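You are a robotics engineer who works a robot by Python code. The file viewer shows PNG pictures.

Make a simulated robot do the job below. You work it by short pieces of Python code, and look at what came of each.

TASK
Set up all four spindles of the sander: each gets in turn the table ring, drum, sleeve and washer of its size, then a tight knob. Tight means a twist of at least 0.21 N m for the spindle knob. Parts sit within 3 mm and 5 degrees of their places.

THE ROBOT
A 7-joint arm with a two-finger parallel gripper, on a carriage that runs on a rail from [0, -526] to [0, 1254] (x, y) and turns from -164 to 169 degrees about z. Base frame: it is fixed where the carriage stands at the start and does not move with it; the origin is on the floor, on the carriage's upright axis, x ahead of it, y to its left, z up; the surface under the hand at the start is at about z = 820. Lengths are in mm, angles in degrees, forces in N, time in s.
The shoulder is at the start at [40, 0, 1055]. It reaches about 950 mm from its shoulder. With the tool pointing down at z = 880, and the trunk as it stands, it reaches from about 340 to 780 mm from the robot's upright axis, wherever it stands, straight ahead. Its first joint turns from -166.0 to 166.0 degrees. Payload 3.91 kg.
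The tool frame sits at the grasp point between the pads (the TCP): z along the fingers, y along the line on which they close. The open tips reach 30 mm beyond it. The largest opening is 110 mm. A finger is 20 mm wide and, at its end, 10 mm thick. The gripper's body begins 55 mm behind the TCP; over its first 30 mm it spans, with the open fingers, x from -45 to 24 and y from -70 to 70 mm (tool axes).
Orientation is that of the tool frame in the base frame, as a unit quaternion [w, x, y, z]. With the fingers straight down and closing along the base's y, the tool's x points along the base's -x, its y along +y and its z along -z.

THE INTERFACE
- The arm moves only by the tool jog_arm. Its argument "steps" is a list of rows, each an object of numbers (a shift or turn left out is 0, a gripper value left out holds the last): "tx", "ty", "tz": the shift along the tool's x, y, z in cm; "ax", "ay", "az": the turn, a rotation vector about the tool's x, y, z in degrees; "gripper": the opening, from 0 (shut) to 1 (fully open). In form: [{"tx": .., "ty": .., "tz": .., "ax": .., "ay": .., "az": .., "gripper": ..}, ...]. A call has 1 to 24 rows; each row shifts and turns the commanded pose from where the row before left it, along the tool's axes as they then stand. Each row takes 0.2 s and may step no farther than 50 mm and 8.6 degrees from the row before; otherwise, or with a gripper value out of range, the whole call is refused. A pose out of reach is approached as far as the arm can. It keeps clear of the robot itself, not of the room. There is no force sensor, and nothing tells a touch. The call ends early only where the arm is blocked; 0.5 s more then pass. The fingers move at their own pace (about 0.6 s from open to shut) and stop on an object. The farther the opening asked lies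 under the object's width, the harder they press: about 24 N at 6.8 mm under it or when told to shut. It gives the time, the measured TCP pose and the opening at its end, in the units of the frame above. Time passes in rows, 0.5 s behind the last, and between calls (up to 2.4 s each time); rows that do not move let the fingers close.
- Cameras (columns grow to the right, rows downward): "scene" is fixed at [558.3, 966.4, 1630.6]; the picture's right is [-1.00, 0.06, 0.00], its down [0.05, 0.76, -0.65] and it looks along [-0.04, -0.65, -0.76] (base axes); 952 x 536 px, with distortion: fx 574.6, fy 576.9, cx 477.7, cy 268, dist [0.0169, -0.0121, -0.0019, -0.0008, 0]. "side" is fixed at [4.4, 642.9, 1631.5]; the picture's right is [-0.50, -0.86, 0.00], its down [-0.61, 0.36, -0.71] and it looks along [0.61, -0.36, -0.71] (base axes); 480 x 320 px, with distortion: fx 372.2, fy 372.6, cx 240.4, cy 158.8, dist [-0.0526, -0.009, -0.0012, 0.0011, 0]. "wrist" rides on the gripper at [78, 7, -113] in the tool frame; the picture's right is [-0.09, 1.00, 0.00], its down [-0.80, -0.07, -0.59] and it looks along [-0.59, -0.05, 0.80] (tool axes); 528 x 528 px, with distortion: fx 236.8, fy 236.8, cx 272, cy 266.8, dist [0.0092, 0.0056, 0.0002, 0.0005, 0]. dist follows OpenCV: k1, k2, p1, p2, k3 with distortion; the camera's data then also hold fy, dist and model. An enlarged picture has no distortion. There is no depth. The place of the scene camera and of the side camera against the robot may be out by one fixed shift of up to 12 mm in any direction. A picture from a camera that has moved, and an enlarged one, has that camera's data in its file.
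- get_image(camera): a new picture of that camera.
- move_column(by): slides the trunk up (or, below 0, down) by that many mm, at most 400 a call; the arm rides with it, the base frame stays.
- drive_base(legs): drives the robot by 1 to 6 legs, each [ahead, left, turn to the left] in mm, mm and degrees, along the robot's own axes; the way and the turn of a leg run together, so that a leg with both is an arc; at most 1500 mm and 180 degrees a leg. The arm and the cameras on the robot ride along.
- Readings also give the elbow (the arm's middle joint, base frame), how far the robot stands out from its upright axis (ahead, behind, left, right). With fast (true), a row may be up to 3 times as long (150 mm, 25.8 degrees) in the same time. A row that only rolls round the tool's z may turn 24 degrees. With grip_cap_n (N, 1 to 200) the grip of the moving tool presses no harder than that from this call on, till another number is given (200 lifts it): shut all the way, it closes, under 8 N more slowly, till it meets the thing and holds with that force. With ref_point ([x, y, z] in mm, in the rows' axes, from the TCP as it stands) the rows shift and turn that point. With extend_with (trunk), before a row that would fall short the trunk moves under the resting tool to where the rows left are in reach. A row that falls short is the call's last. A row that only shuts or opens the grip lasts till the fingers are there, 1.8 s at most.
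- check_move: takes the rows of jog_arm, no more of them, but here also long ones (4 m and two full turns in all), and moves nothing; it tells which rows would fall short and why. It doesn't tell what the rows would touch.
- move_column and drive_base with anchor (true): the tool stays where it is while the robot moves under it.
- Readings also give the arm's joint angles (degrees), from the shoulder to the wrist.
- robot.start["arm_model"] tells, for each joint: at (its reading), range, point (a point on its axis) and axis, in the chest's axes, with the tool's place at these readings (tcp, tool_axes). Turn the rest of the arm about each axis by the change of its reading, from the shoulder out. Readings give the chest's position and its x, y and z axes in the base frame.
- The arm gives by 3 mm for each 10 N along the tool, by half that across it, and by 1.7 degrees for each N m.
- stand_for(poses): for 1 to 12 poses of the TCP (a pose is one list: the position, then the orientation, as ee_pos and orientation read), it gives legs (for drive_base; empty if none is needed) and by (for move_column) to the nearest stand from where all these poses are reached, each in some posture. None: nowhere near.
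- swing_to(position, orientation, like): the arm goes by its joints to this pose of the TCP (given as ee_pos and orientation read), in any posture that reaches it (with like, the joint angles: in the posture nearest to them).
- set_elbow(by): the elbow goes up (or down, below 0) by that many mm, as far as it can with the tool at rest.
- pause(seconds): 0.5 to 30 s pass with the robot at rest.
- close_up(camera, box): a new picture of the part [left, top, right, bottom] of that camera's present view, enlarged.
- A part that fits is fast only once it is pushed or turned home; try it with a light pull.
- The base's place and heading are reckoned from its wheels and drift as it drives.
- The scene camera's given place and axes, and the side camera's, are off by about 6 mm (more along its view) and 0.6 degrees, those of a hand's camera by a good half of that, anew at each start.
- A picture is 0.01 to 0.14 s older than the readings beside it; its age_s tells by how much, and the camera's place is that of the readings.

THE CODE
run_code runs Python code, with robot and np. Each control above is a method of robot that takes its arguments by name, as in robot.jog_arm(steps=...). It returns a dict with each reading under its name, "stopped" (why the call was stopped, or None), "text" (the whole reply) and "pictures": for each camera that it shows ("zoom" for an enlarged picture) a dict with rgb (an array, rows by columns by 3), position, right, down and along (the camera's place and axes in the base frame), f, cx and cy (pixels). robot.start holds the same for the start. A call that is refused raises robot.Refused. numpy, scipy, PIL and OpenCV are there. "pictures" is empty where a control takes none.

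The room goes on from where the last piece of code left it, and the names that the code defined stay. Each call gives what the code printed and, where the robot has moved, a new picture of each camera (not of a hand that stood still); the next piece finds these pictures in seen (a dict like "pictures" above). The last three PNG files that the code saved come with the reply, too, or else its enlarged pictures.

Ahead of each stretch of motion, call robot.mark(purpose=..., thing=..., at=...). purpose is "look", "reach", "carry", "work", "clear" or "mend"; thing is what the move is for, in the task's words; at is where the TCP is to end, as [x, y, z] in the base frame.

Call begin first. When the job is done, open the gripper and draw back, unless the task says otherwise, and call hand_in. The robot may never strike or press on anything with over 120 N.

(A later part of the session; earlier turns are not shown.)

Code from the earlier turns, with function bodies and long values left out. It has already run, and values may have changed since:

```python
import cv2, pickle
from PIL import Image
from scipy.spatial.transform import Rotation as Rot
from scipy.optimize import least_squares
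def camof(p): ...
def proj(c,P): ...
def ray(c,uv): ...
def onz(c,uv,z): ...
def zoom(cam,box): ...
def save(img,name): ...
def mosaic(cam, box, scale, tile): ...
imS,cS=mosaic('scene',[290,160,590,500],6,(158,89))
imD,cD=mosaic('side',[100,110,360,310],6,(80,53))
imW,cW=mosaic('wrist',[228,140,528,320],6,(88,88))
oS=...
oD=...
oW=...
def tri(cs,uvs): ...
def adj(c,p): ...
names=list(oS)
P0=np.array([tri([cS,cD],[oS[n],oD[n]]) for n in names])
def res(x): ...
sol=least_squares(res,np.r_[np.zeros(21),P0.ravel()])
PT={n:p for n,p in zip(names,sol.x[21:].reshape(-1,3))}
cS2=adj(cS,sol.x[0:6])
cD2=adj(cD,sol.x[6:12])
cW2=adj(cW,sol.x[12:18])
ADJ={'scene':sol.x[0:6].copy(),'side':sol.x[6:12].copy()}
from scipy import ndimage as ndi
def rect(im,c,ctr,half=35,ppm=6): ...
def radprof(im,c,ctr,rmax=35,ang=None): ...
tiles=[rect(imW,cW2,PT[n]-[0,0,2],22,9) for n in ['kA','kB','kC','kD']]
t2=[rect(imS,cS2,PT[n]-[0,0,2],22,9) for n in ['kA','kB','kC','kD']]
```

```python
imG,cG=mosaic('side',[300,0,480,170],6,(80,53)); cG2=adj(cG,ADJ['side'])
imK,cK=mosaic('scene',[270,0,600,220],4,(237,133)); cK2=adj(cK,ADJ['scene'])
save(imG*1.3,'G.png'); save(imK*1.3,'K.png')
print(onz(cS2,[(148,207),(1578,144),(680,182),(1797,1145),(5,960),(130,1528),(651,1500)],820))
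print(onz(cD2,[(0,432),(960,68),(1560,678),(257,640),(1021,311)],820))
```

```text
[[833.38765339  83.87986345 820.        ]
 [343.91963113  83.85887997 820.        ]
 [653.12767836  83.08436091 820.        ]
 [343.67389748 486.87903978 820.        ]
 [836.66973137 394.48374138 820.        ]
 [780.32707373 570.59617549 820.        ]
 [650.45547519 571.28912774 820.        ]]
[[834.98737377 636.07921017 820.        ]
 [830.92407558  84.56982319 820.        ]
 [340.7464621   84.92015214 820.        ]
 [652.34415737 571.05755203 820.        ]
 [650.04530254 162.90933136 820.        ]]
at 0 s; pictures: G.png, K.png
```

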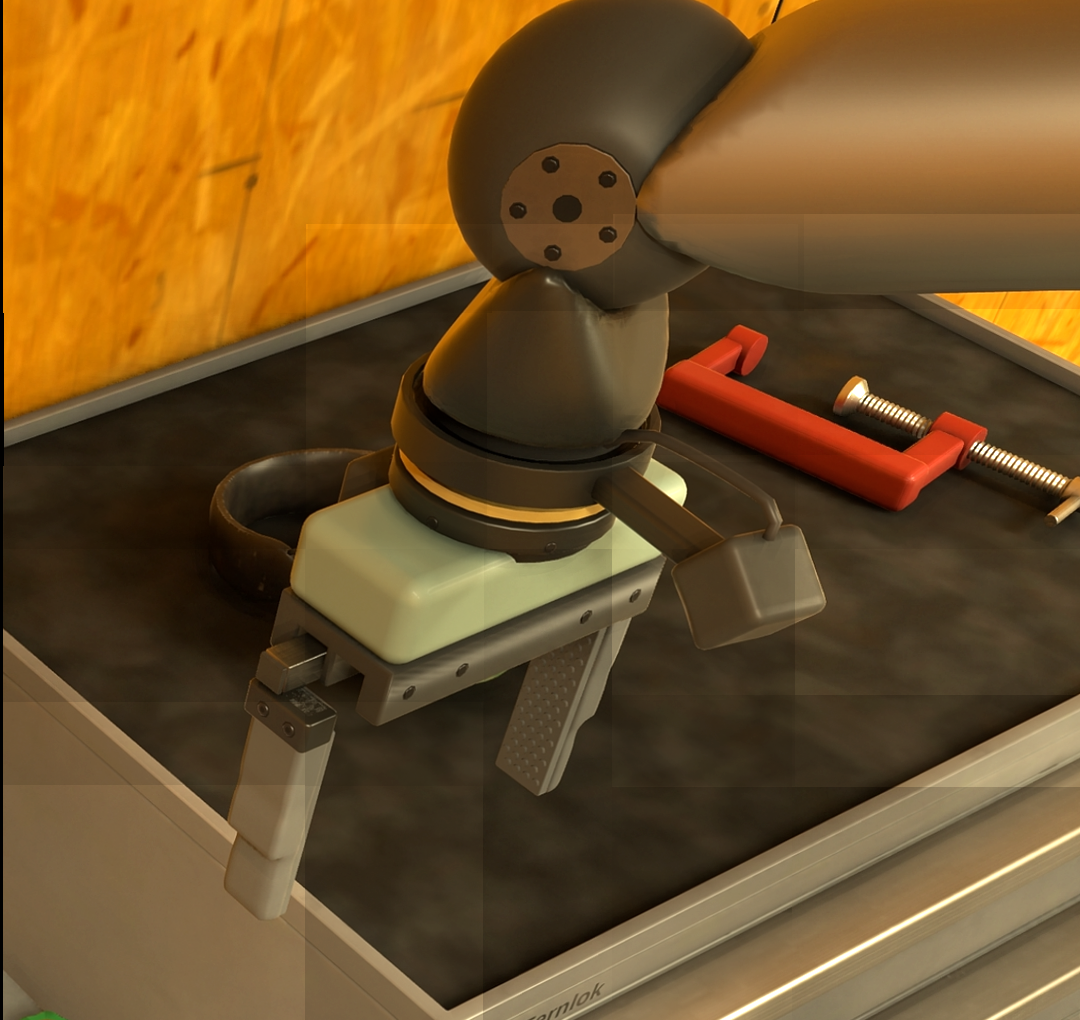

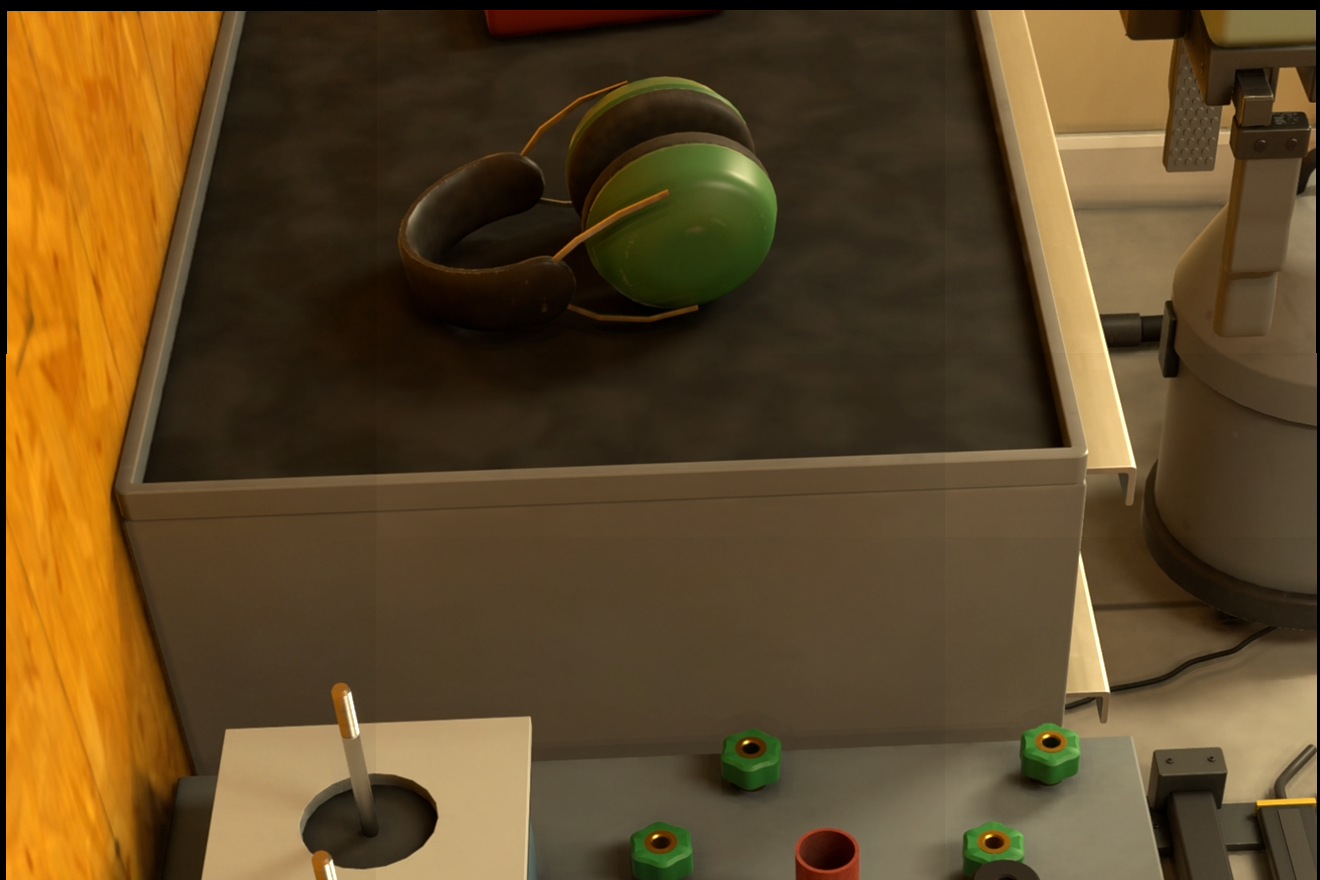

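```python
imG2,cG3=mosaic('side',[250,60,410,200],6,(80,53)); cG3=adj(cG3,ADJ['side'])
save(imG2*1.3,'G.png')
# gripper wireframe on the side picture
im=np.ascontiguousarray(np.clip(imG*1.3,0,255).astype(np.uint8))
T=np.array([354.8,156.2,1167.2]); Rt=np.diag([-1,1,-1.])
def drawpoly(im,c,pts,col=(0,255,255),closed=True):
    uv=proj(c,pts); cv2.polylines(im,[np.round(uv*8).astype(np.int32)],closed,col,1,cv2.LINE_AA,3)
for y in (55,-55):
    drawpoly(im,cG2,[T+Rt@np.array(p) for p in [(-10,y,30),(10,y,30),(10,y,-55),(-10,y,-55)]])
drawpoly(im,cG2,[T+Rt@np.array(p) for p in [(-24,-55,-55),(24,-55,-55),(24,55,-55),(-24,55,-55)]],(255,0,0))
drawpoly(im,cG2,[T+Rt@np.array(p) for p in [(78,7,-113),(0,0,-113),(0,0,30)]],(255,0,255),False)
save(im,'G1.png')
im=np.ascontiguousarray(np.clip(imK*1.3,0,255).astype(np.uint8))
for y in (55,-55):
    drawpoly(im,cK2,[T+Rt@np.array(p) for p in [(-10,y,30),(10,y,30),(10,y,-55),(-10,y,-55)]])
save(cv2.resize(im[:400,1000:],None,fx=2,fy=2),'K1.png')
for n,a,b in [('s19',(351,1151),(285,374)),('s25',(383,821),(492,293)),('s32',(410,535),(686,218)),('s38',(434,284),(868,149))]:
    print(n,tri([cS2,cD2],[a,b]))
```

```text
s19 [714.79276597 518.23813458 907.17901743]
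s25 [714.80374859 417.94699135 906.72430656]
s32 [715.10457399 316.99773135 905.53528204]
s38 [715.21127485 215.51011304 904.01536322]
at 0 s; pictures: G.png, G1.png, K1.png
```

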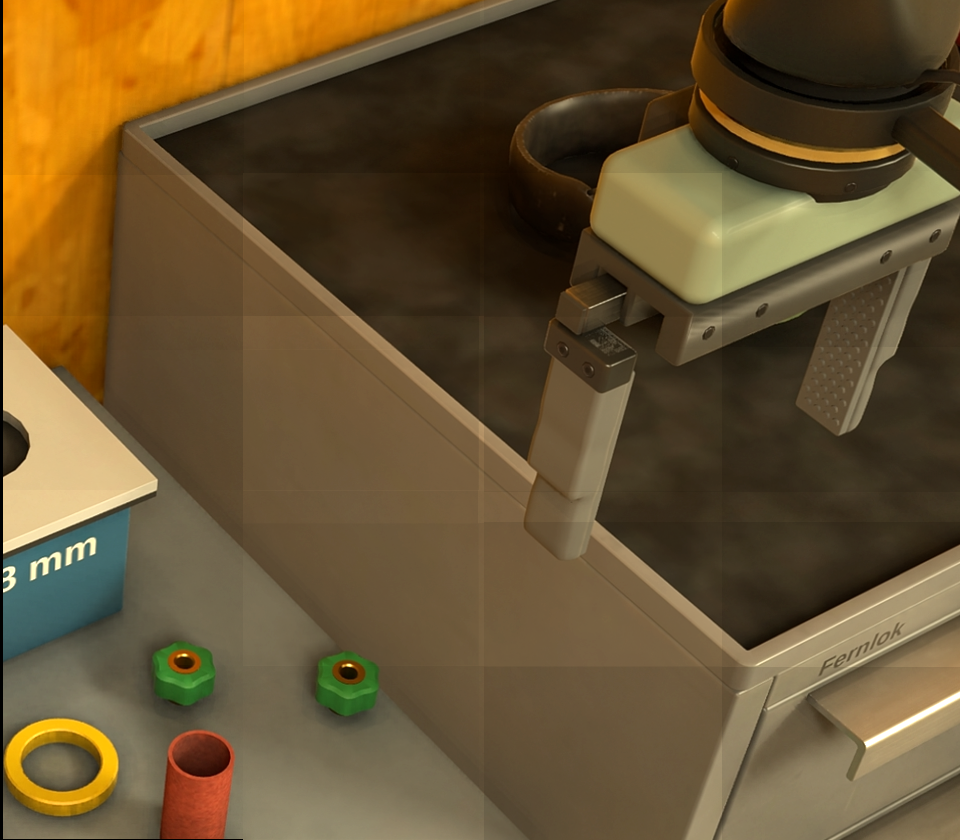

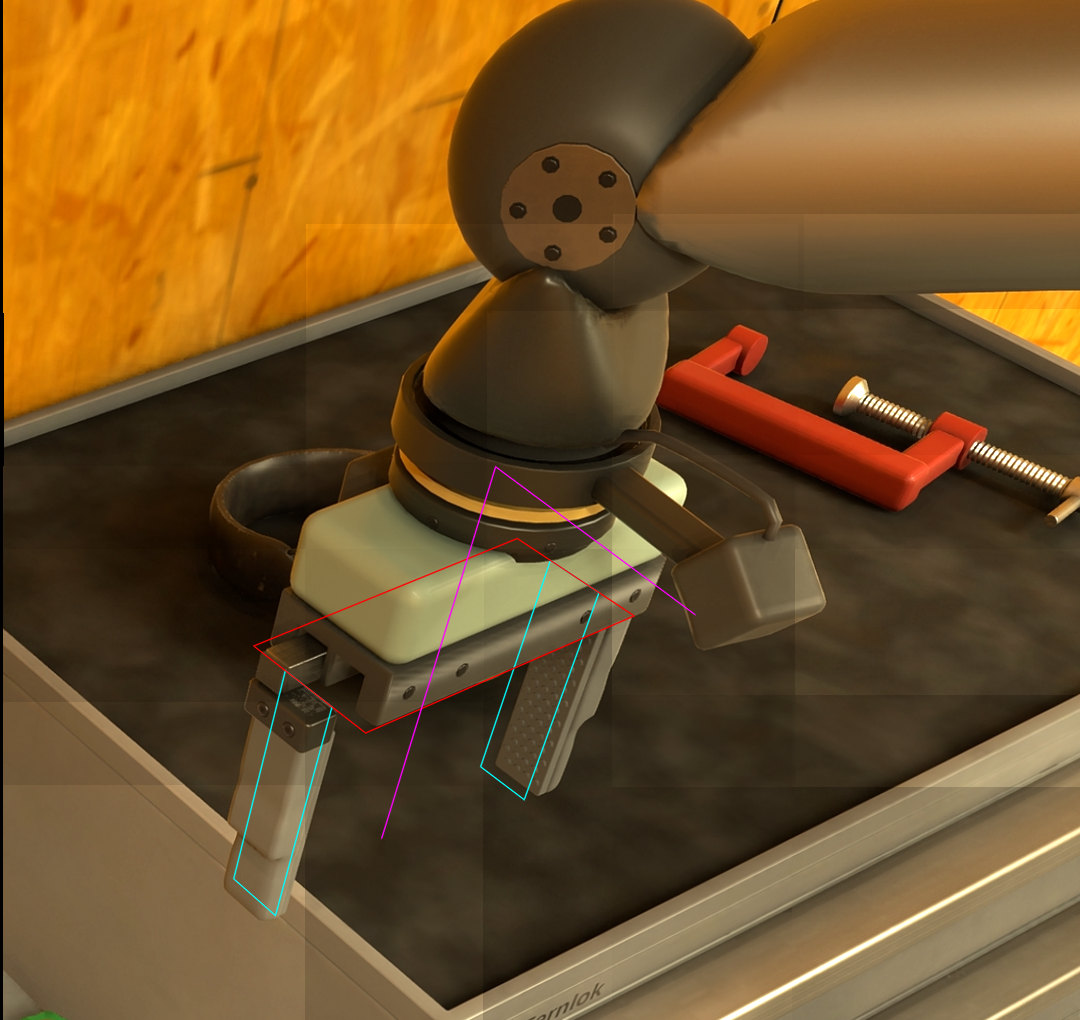

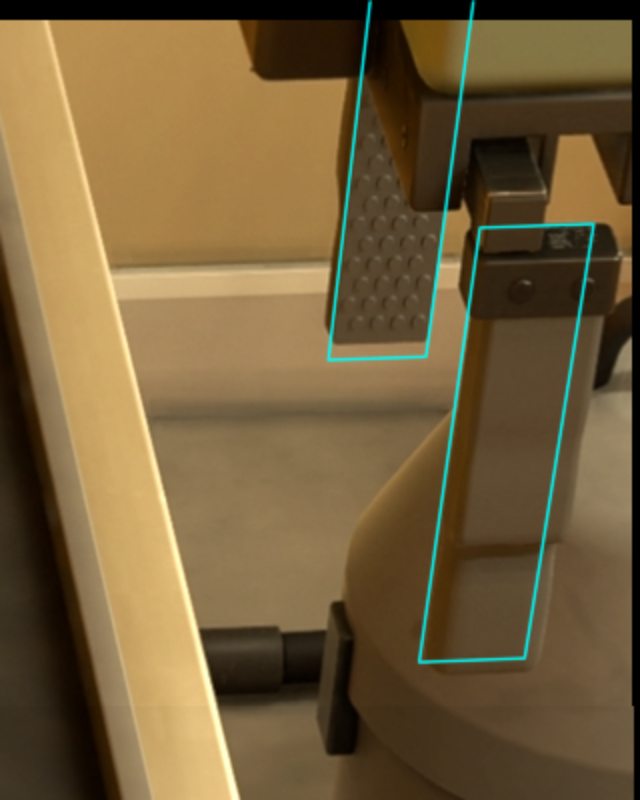

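```python
print(tri([cK2,cG3],[(115,487),(121,124)]),tri([cK2,cG3],[(1087,452),(743,670)]))
# enlarged views of the fingers
zf=zoom('wrist',[60,200,220,360]); zf2=zoom('wrist',[330,190,490,350])
save(np.hstack([zf['rgb'],zf2['rgb']])*1.6,'f.png')
zs=zoom('side',[370,100,410,140]); zs2=zoom('side',[330,125,370,165])
save(np.hstack([zs['rgb'],zs2['rgb']])*1.6,'f2.png')
zc=zoom('scene',[535,5,625,95]); save(zc['rgb']*1.6,'f3.png')
```

```text
[833.51506613  49.8037638  971.60356452] [375.01043442  51.49751099 970.4289265 ]
at 0 s; pictures: f.png, f2.png, f3.png
```

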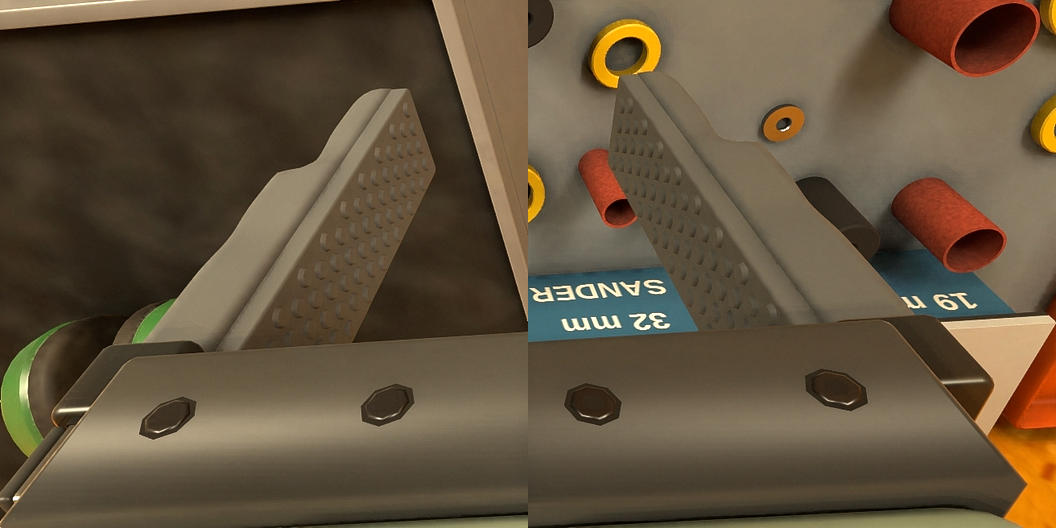

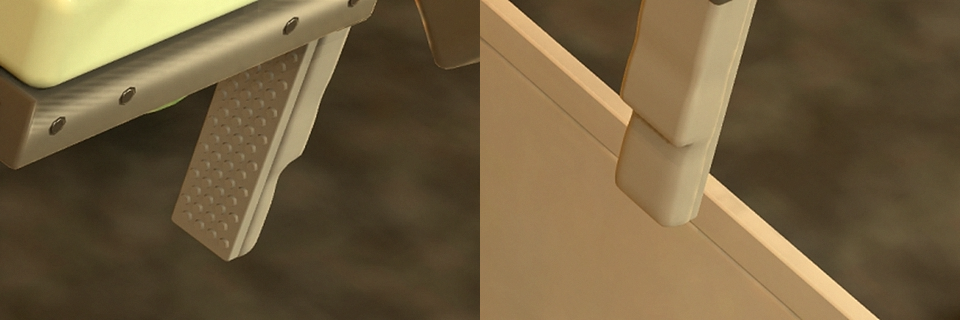

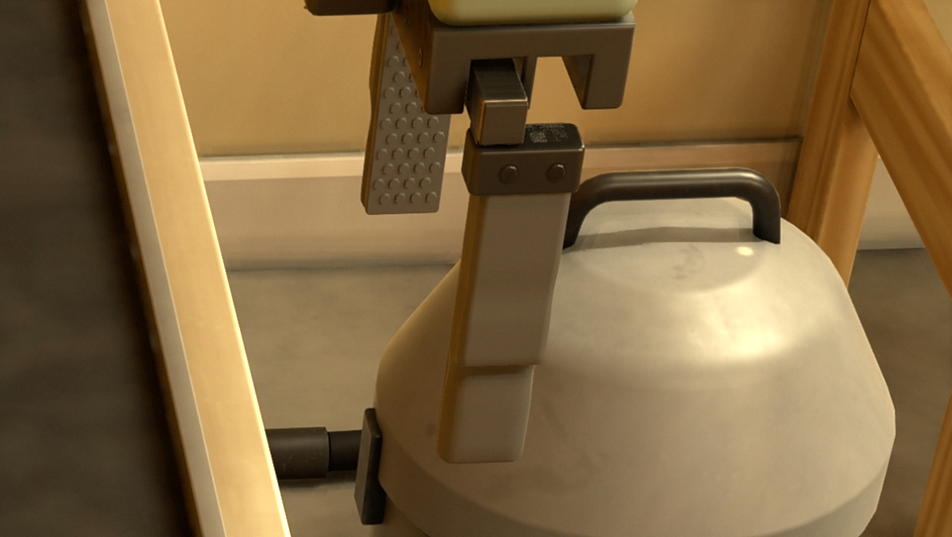

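```python
def basis(nrm):
    n=np.array(nrm,float); n/=np.linalg.norm(n); a=np.array([1,0,0.])-n*n[0]; a/=np.linalg.norm(a); return a,np.cross(n,a),n
def edgepts(im,c,ctr,r,w=1.2,ang=None,nrm=(0,0,1),sig=1.2,feat=None,sign=0,ming=0):
    ex,ey,_=basis(nrm)
    a=np.radians(np.arange(0,360,3.) if ang is None else np.array(ang,float)); rs=r+np.arange(-w-0.6,w+0.6,0.05)
    D=np.outer(np.cos(a),ex)+np.outer(np.sin(a),ey)
    P=np.array(ctr)+D[:,None,:]*rs[None,:,None]
    uv=proj(c,P.reshape(-1,3)).reshape(len(a),len(rs),2).astype(np.float32)
    ok=(uv[...,0].min(1)>2)&(uv[...,1].min(1)>2)&(uv[...,0].max(1)<im.shape[1]-3)&(uv[...,1].max(1)<im.shape[0]-3)
    v=cv2.remap(im.astype(np.float32),uv[...,0],uv[...,1],cv2.INTER_CUBIC)
    if feat is not None:
        g=ndi.gaussian_filter1d(feat(v),sig*2.5,axis=1,order=1); g=np.abs(g) if sign==0 else g*sign
    else: g=np.linalg.norm(ndi.gaussian_filter1d(v,sig*2.5,axis=1,order=1),axis=2)
    g=g[:,12:-12]; i=g.argmax(1); gm=g.max(1); ok&=(i>0)&(i<g.shape[1]-1)&(gm>ming)
    return (np.array(ctr)+D*rs[12:-12][i][:,None])[ok],gm[ok]
def fitc(im,c,ctr,r,w=1.2,ang=None,nrm=(0,0,1),fixr=False,it=3,**k):
    ex,ey,_=basis(nrm); ctr=np.array(ctr,float)
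    for j in range(it):
        P,g=edgepts(im,c,ctr,r,w if j==0 else min(w,0.8),ang,nrm,**k)
        if len(P)<8: return None
        q=np.c_[(P-ctr)@ex,(P-ctr)@ey]; wt=np.minimum(g/np.median(g),1)
        f=lambda x:(np.linalg.norm(q-x[:2],axis=1)-(r if fixr else x[2]))*wt
        s=least_squares(f,[0,0,r],loss='soft_l1',f_scale=0.2); s=least_squares(f,s.x,loss='cauchy',f_scale=0.12)
        ctr=ctr+s.x[0]*ex+s.x[1]*ey; r=r if fixr else s.x[2]
    return dict(c=ctr,r=r,inl=int((np.abs(s.fun)<0.25).sum()),uv=proj(c,ctr)[0],P=P)
RAD={}
for n in names:
    if n[0]=='k': RAD[n]=8.1
    elif n[:2]=='sl': RAD[n]=int(n[2:])/2+0.4
    elif n[0]=='w': RAD[n]=int(n[1:])/2
for k_ in (19,25,32,38):
    PT['p%d'%k_]=np.r_[PT['s%d'%k_][:2],909.5]; RAD['p%d'%k_]=k_/2+11.7
fits={}
for n in RAD:
    out=[]
    for tag,im,c in (('S',imS,cS2),('D',imD,cD2),('W',imW,cW2)):
        if tag=='W' and n not in oW: continue
        f=fitc(im,c,PT[n],RAD[n]); fits[tag,n]=f
        out.append('%s %s d%.2f n%d'%(tag,np.round(f['c'][:2],2),2*f['r'],f['inl']))
    print(n,' | '.join(out))
q=[0,0,1,0]
print(robot.stand_for(poses=[[715,215,1075]+q,[715,516,1075]+q,[517,677,880]+q,[391,110,860]+q,[394,310,851]+q,[715,516,940]+q]))
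t=[rect(imS,cS2,PT['p19'],28,8),rect(imD,cD2,PT['p19'],28,8),rect(imS,cS2,PT['p25'],28,8)]
save(np.hstack(t)*1.5,'p.png')
```

```text
kA S [541.81 104.54] d16.22 n120 | D [541.49 104.76] d16.26 n111 | W [542.13 104.47] d16.04 n120
kB S [391.08 109.77] d15.93 n99 | D [390.77 110.52] d16.19 n119 | W [391.25 110.31] d16.07 n120
kC S [587.89 169.24] d16.27 n120 | D [587.97 168.92] d15.92 n107 | W [588.27 169.05] d16.00 n119
kD S [427.42 179.33] d16.02 n101 | D [427.22 179.83] d16.07 n98 | W [427.64 179.81] d16.06 n120
sl25 S [510.28 217.18] d25.67 n120 | D [509.78 217.15] d25.73 n120 | W [510.21 217.1 ] d25.75 n120
sl19 S [557.53 309.77] d19.67 n120 | D [557.3  309.88] d19.74 n120 | W [557.53 309.8 ] d19.75 n109
w19 S [393.68 309.93] d19.10 n120 | D [393.4  310.16] d19.03 n120 | W [393.97 310.12] d19.05 n120
w38 S [610.78 374.04] d38.14 n120 | D [610.67 374.36] d38.20 n120
w25 S [536.04 426.51] d25.09 n120 | D [535.93 426.99] d25.04 n120 | W [536.29 426.53] d25.03 n120
sl38 S [463.46 493.64] d38.73 n120 | D [463.23 493.99] d38.83 n120 | W [463.72 493.48] d38.74 n120
sl32 S [606.89 537.56] d32.77 n120 | D [606.8  537.92] d32.73 n119 | W [606.9  537.27] d32.75 n114
w32 S [486.84 621.09] d32.12 n104 | D [486.96 621.66] d32.21 n94
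p19 S [715.   516.57] d42.10 n114 | D [715.49 517.45] d42.09 n119
p25 S [714.81 416.27] d48.06 n115 | D [715.39 416.85] d48.18 n118
p32 S [714.61 316.  ] d54.93 n112 | D [715.09 316.39] d55.06 n115
p38 S [714.39 215.79] d60.91 n107 | D [714.84 216.02] d60.96 n112
{'stopped': None, 'text': 'legs: None\nby: None', 'legs': None, 'by': None, 'pictures': {}}
at 0 s; pictures: scene, wrist, side, p.png
```

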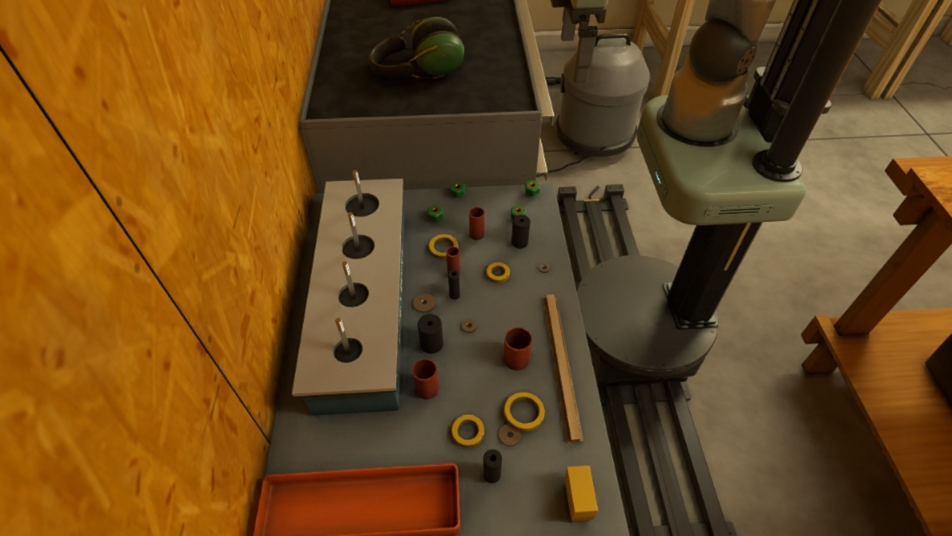

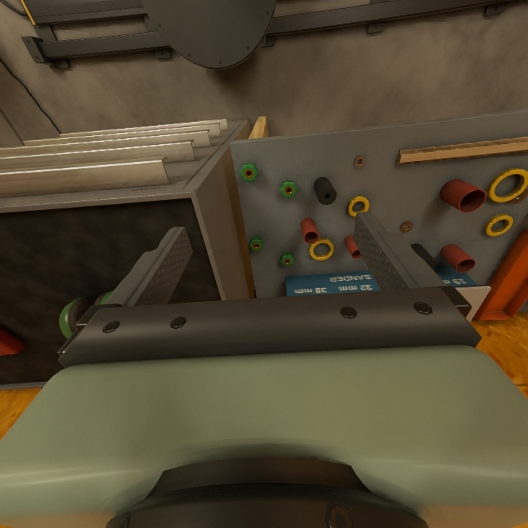

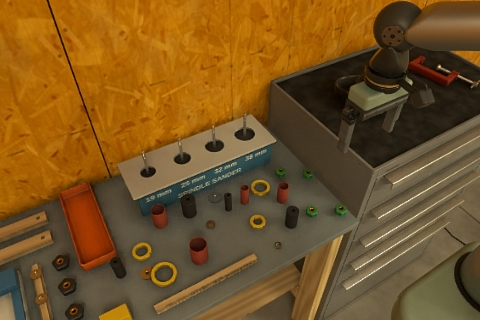

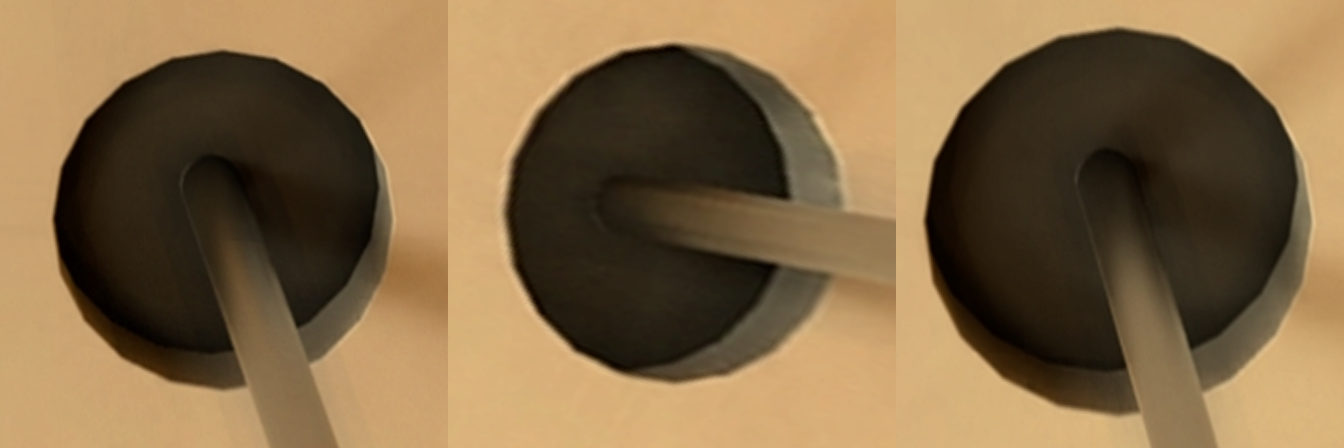

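```python
def sf(ps):
    r=robot.stand_for(poses=[list(p)+q for p in ps]); print(ps,'->',r['legs'],r['by'])
sf([[715,215,1075]]); sf([[715,215,1075],[715,516,1075]]); sf([[715,215,1060],[715,516,1060]]);sf([[715,215,1040],[715,516,1040]])
sf([[517,677,880],[391,110,860],[394,310,851]])
sf([[715,215,1065],[462,588,858],[598,457,880],[611,374,851],[542,105,860]])
sf([[715,315,1065],[715,416,1065],[517,677,880],[391,110,860],[394,310,851]])
sf([[715,215,1065],[715,315,1065],[715,416,1065],[517,677,880],[391,110,860],[394,310,851]])
sf([[715,516,1065],[715,416,1065],[517,677,880],[391,110,860],[394,310,851]])
```

```text
[[715, 215, 1075]] -> None None
[[715, 215, 1075], [715, 516, 1075]] -> None None
[[715, 215, 1060], [715, 516, 1060]] -> None None
[[715, 215, 1040], [715, 516, 1040]] -> None None
[[517, 677, 880], [391, 110, 860], [394, 310, 851]] -> [[0.0, 300.1, 0.0]] 0.0
[[715, 215, 1065], [462, 588, 858], [598, 457, 880], [611, 374, 851], [542, 105, 860]] -> None None
[[715, 315, 1065], [715, 416, 1065], [517, 677, 880], [391, 110, 860], [394, 310, 851]] -> None None
[[715, 215, 1065], [715, 315, 1065], [715, 416, 1065], [517, 677, 880], [391, 110, 860], [394, 310, 851]] -> None None
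[[715, 516, 1065], [715, 416, 1065], [517, 677, 880], [391, 110, 860], [394, 310, 851]] -> None None
at 0 s; pictures: scene, wrist, side
```

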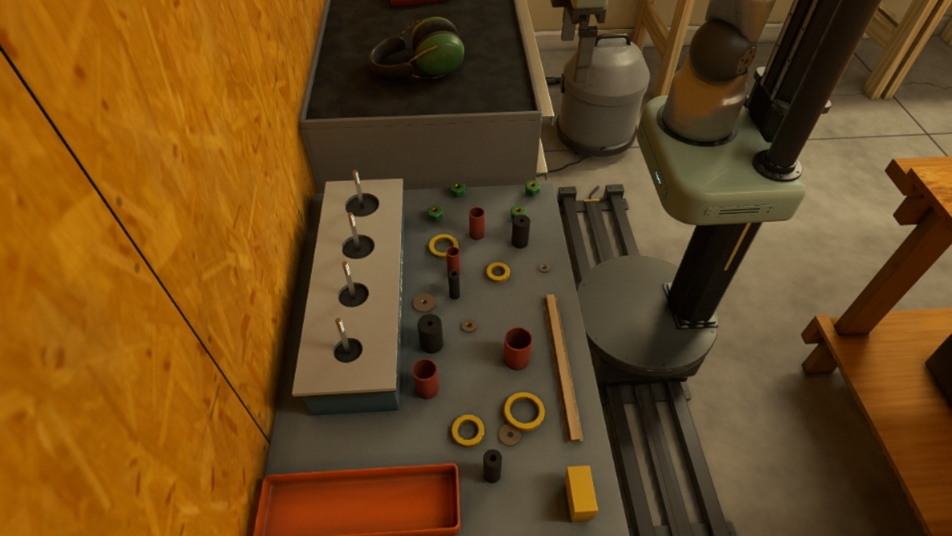

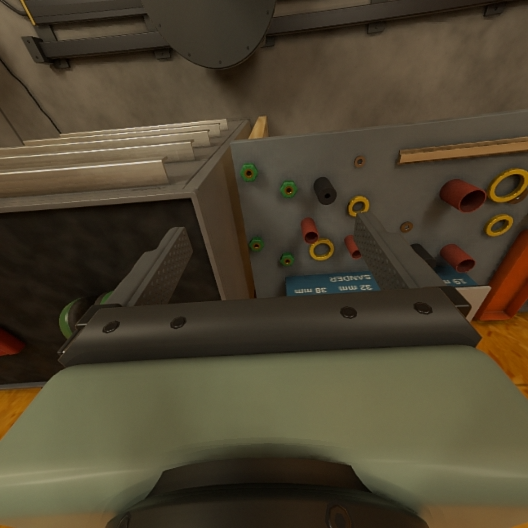

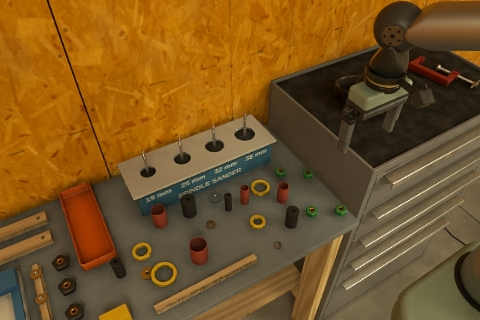

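```python
def cm(p):
    d=Rt.T@(np.array(p)-T)/10
    r=robot.check_move(steps=[dict(tx=d[0],ty=d[1],tz=d[2])]); print(p,r['text'])
for p in [(715,0,1075),(715,150,1075),(715,150,1040),(715,-150,1075),(715,150,1000),(715,150,940),(740,150,1075)]: cm(p)
for p in [(715,0,1075),(715,0,1000),(715,0,940),(690,0,1075),(660,0,1075),(715,215,940)]: sf([p])
```

```text
(715, 0, 1075) every row is in reach
(715, 150, 1075) every row is in reach
(715, 150, 1040) every row is in reach
(715, -150, 1075) every row is in reach
(715, 150, 1000) every row is in reach
(715, 150, 940) every row is in reach
(740, 150, 1075) would fall short: row 1 (row 1: the arm is stretched; short by 8.0 mm and 0.0 degrees; the last pose is in reach with the trunk moved by 50.0 mm; with extend_with the robot looks for a place from which the rows are in reach)
[(715, 0, 1075)] -> None None
[(715, 0, 1000)] -> [] 0.0
[(715, 0, 940)] -> [] 0.0
[(690, 0, 1075)] -> [] 0.0
[(660, 0, 1075)] -> [] 0.0
[(715, 215, 940)] -> [[0.0, 150.0, 0.0]] 0.0
at 0 s; pictures: scene, wrist, side
```

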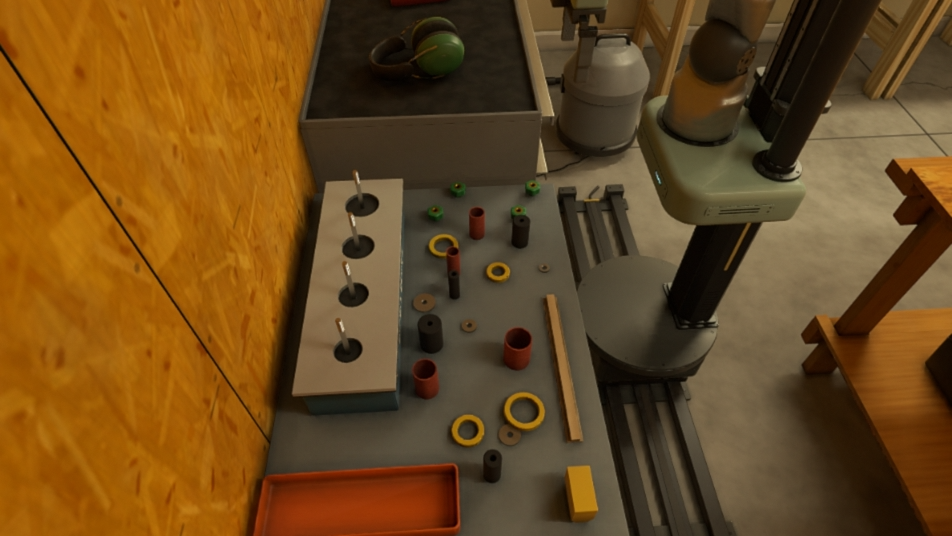

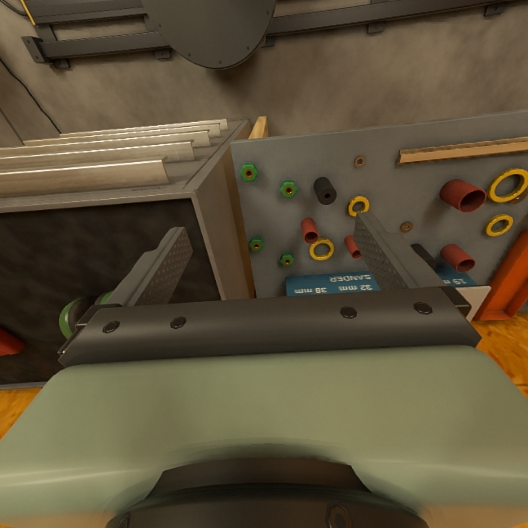

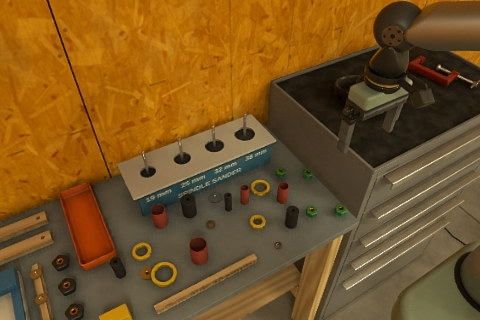

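```python
robot.mark(purpose='reach',thing='38 mm table ring',at=[355,521,1167])
r=robot.drive_base(legs=[[0,365,0]]); print(r['text']); LAST=r
```

```text
t: 2.5
ee_pos: [354.8, 521.3, 1167.9]
orientation: [0.001, -0.004, 1.0, 0.001]
gripper_width: 110.1
joint angles: [-33.0, -6.4, -6.2, 112.7, -0.7, 73.7, 27.1]
elbow: [36.9, 358.6, 1436.1]
trunk travel left (down, up): [-500.0, 90.0]
robot x, y, heading: [-2.6, 362.6, 0.6]
stands out: [408.0, 209.0, 1101.0, 1100.0]
chest position: [0.2, 363.5, 1054.8]
chest axes: [[1.0, 0.0063, 0.0], [-0.0063, 1.0, -0.0001], [0.0, 0.0001, 1.0]]
at 2 s; pictures: scene, wrist, side
```

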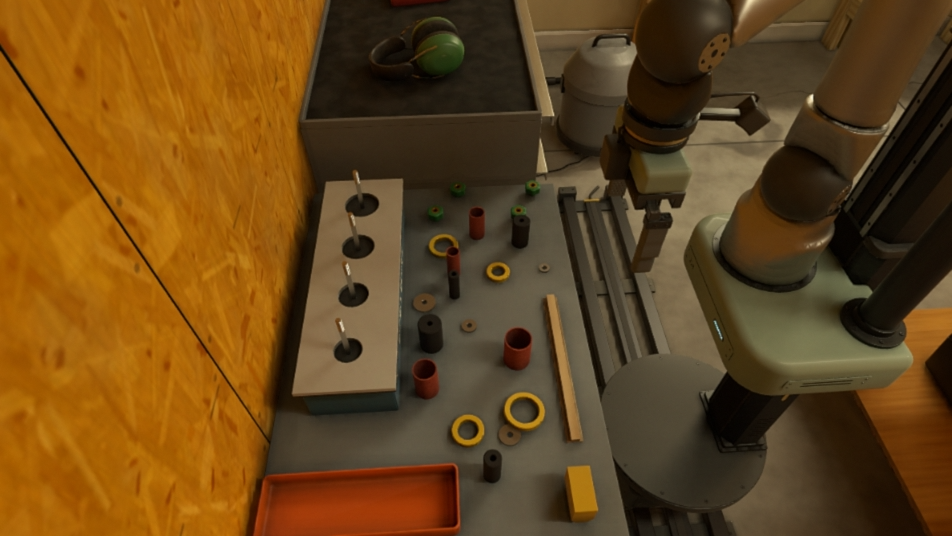

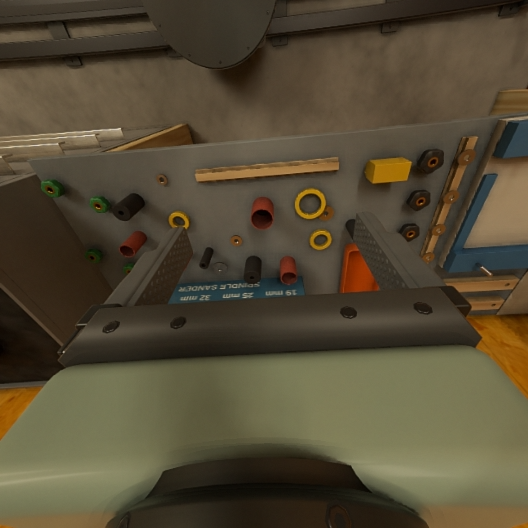

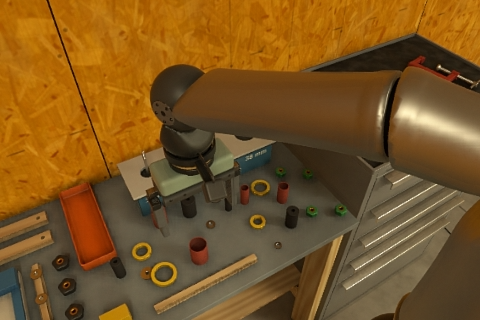

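```python
def orth(R):
    u,_,v=np.linalg.svd(R); return u@v
def qR(q): return Rot.from_quat([q[1],q[2],q[3],q[0]]).as_matrix()
imW1,cW1=mosaic('wrist',[30,150,400,310],6,(88,88))
save(imW1[:,600:]*1.4,'W1.png')
print(cW1)
zA=zoom('side',[140,170,250,243]); zB=zoom('scene',[560,150,718,280])
imGD,cGD=mosaic('side',[140,160,250,245],6,(80,53)); imGS,cGS=mosaic('scene',[560,140,720,290],6,(158,89))
save(cv2.resize(imGD,None,fx=2,fy=2,interpolation=cv2.INTER_CUBIC)*1.5,'GD.png'); save(imGS*1.7,'GS.png')
```

```text
{'pos': array([ 275.4,  527.3, 1280.6]), 'R': array([[ 7.970e-02,  9.968e-01, -2.000e-04],
       [ 8.019e-01, -6.400e-02,  5.941e-01],
       [ 5.922e-01, -4.750e-02, -8.044e-01]]), 'f': 1420.8000000000002, 'fy': 1420.8000000000002, 'cx': 1452.0, 'cy': 700.8000000000001, 'dist': array([0., 0., 0., 0., 0.])}
at 2 s; pictures: W1.png, GD.png, GS.png
```

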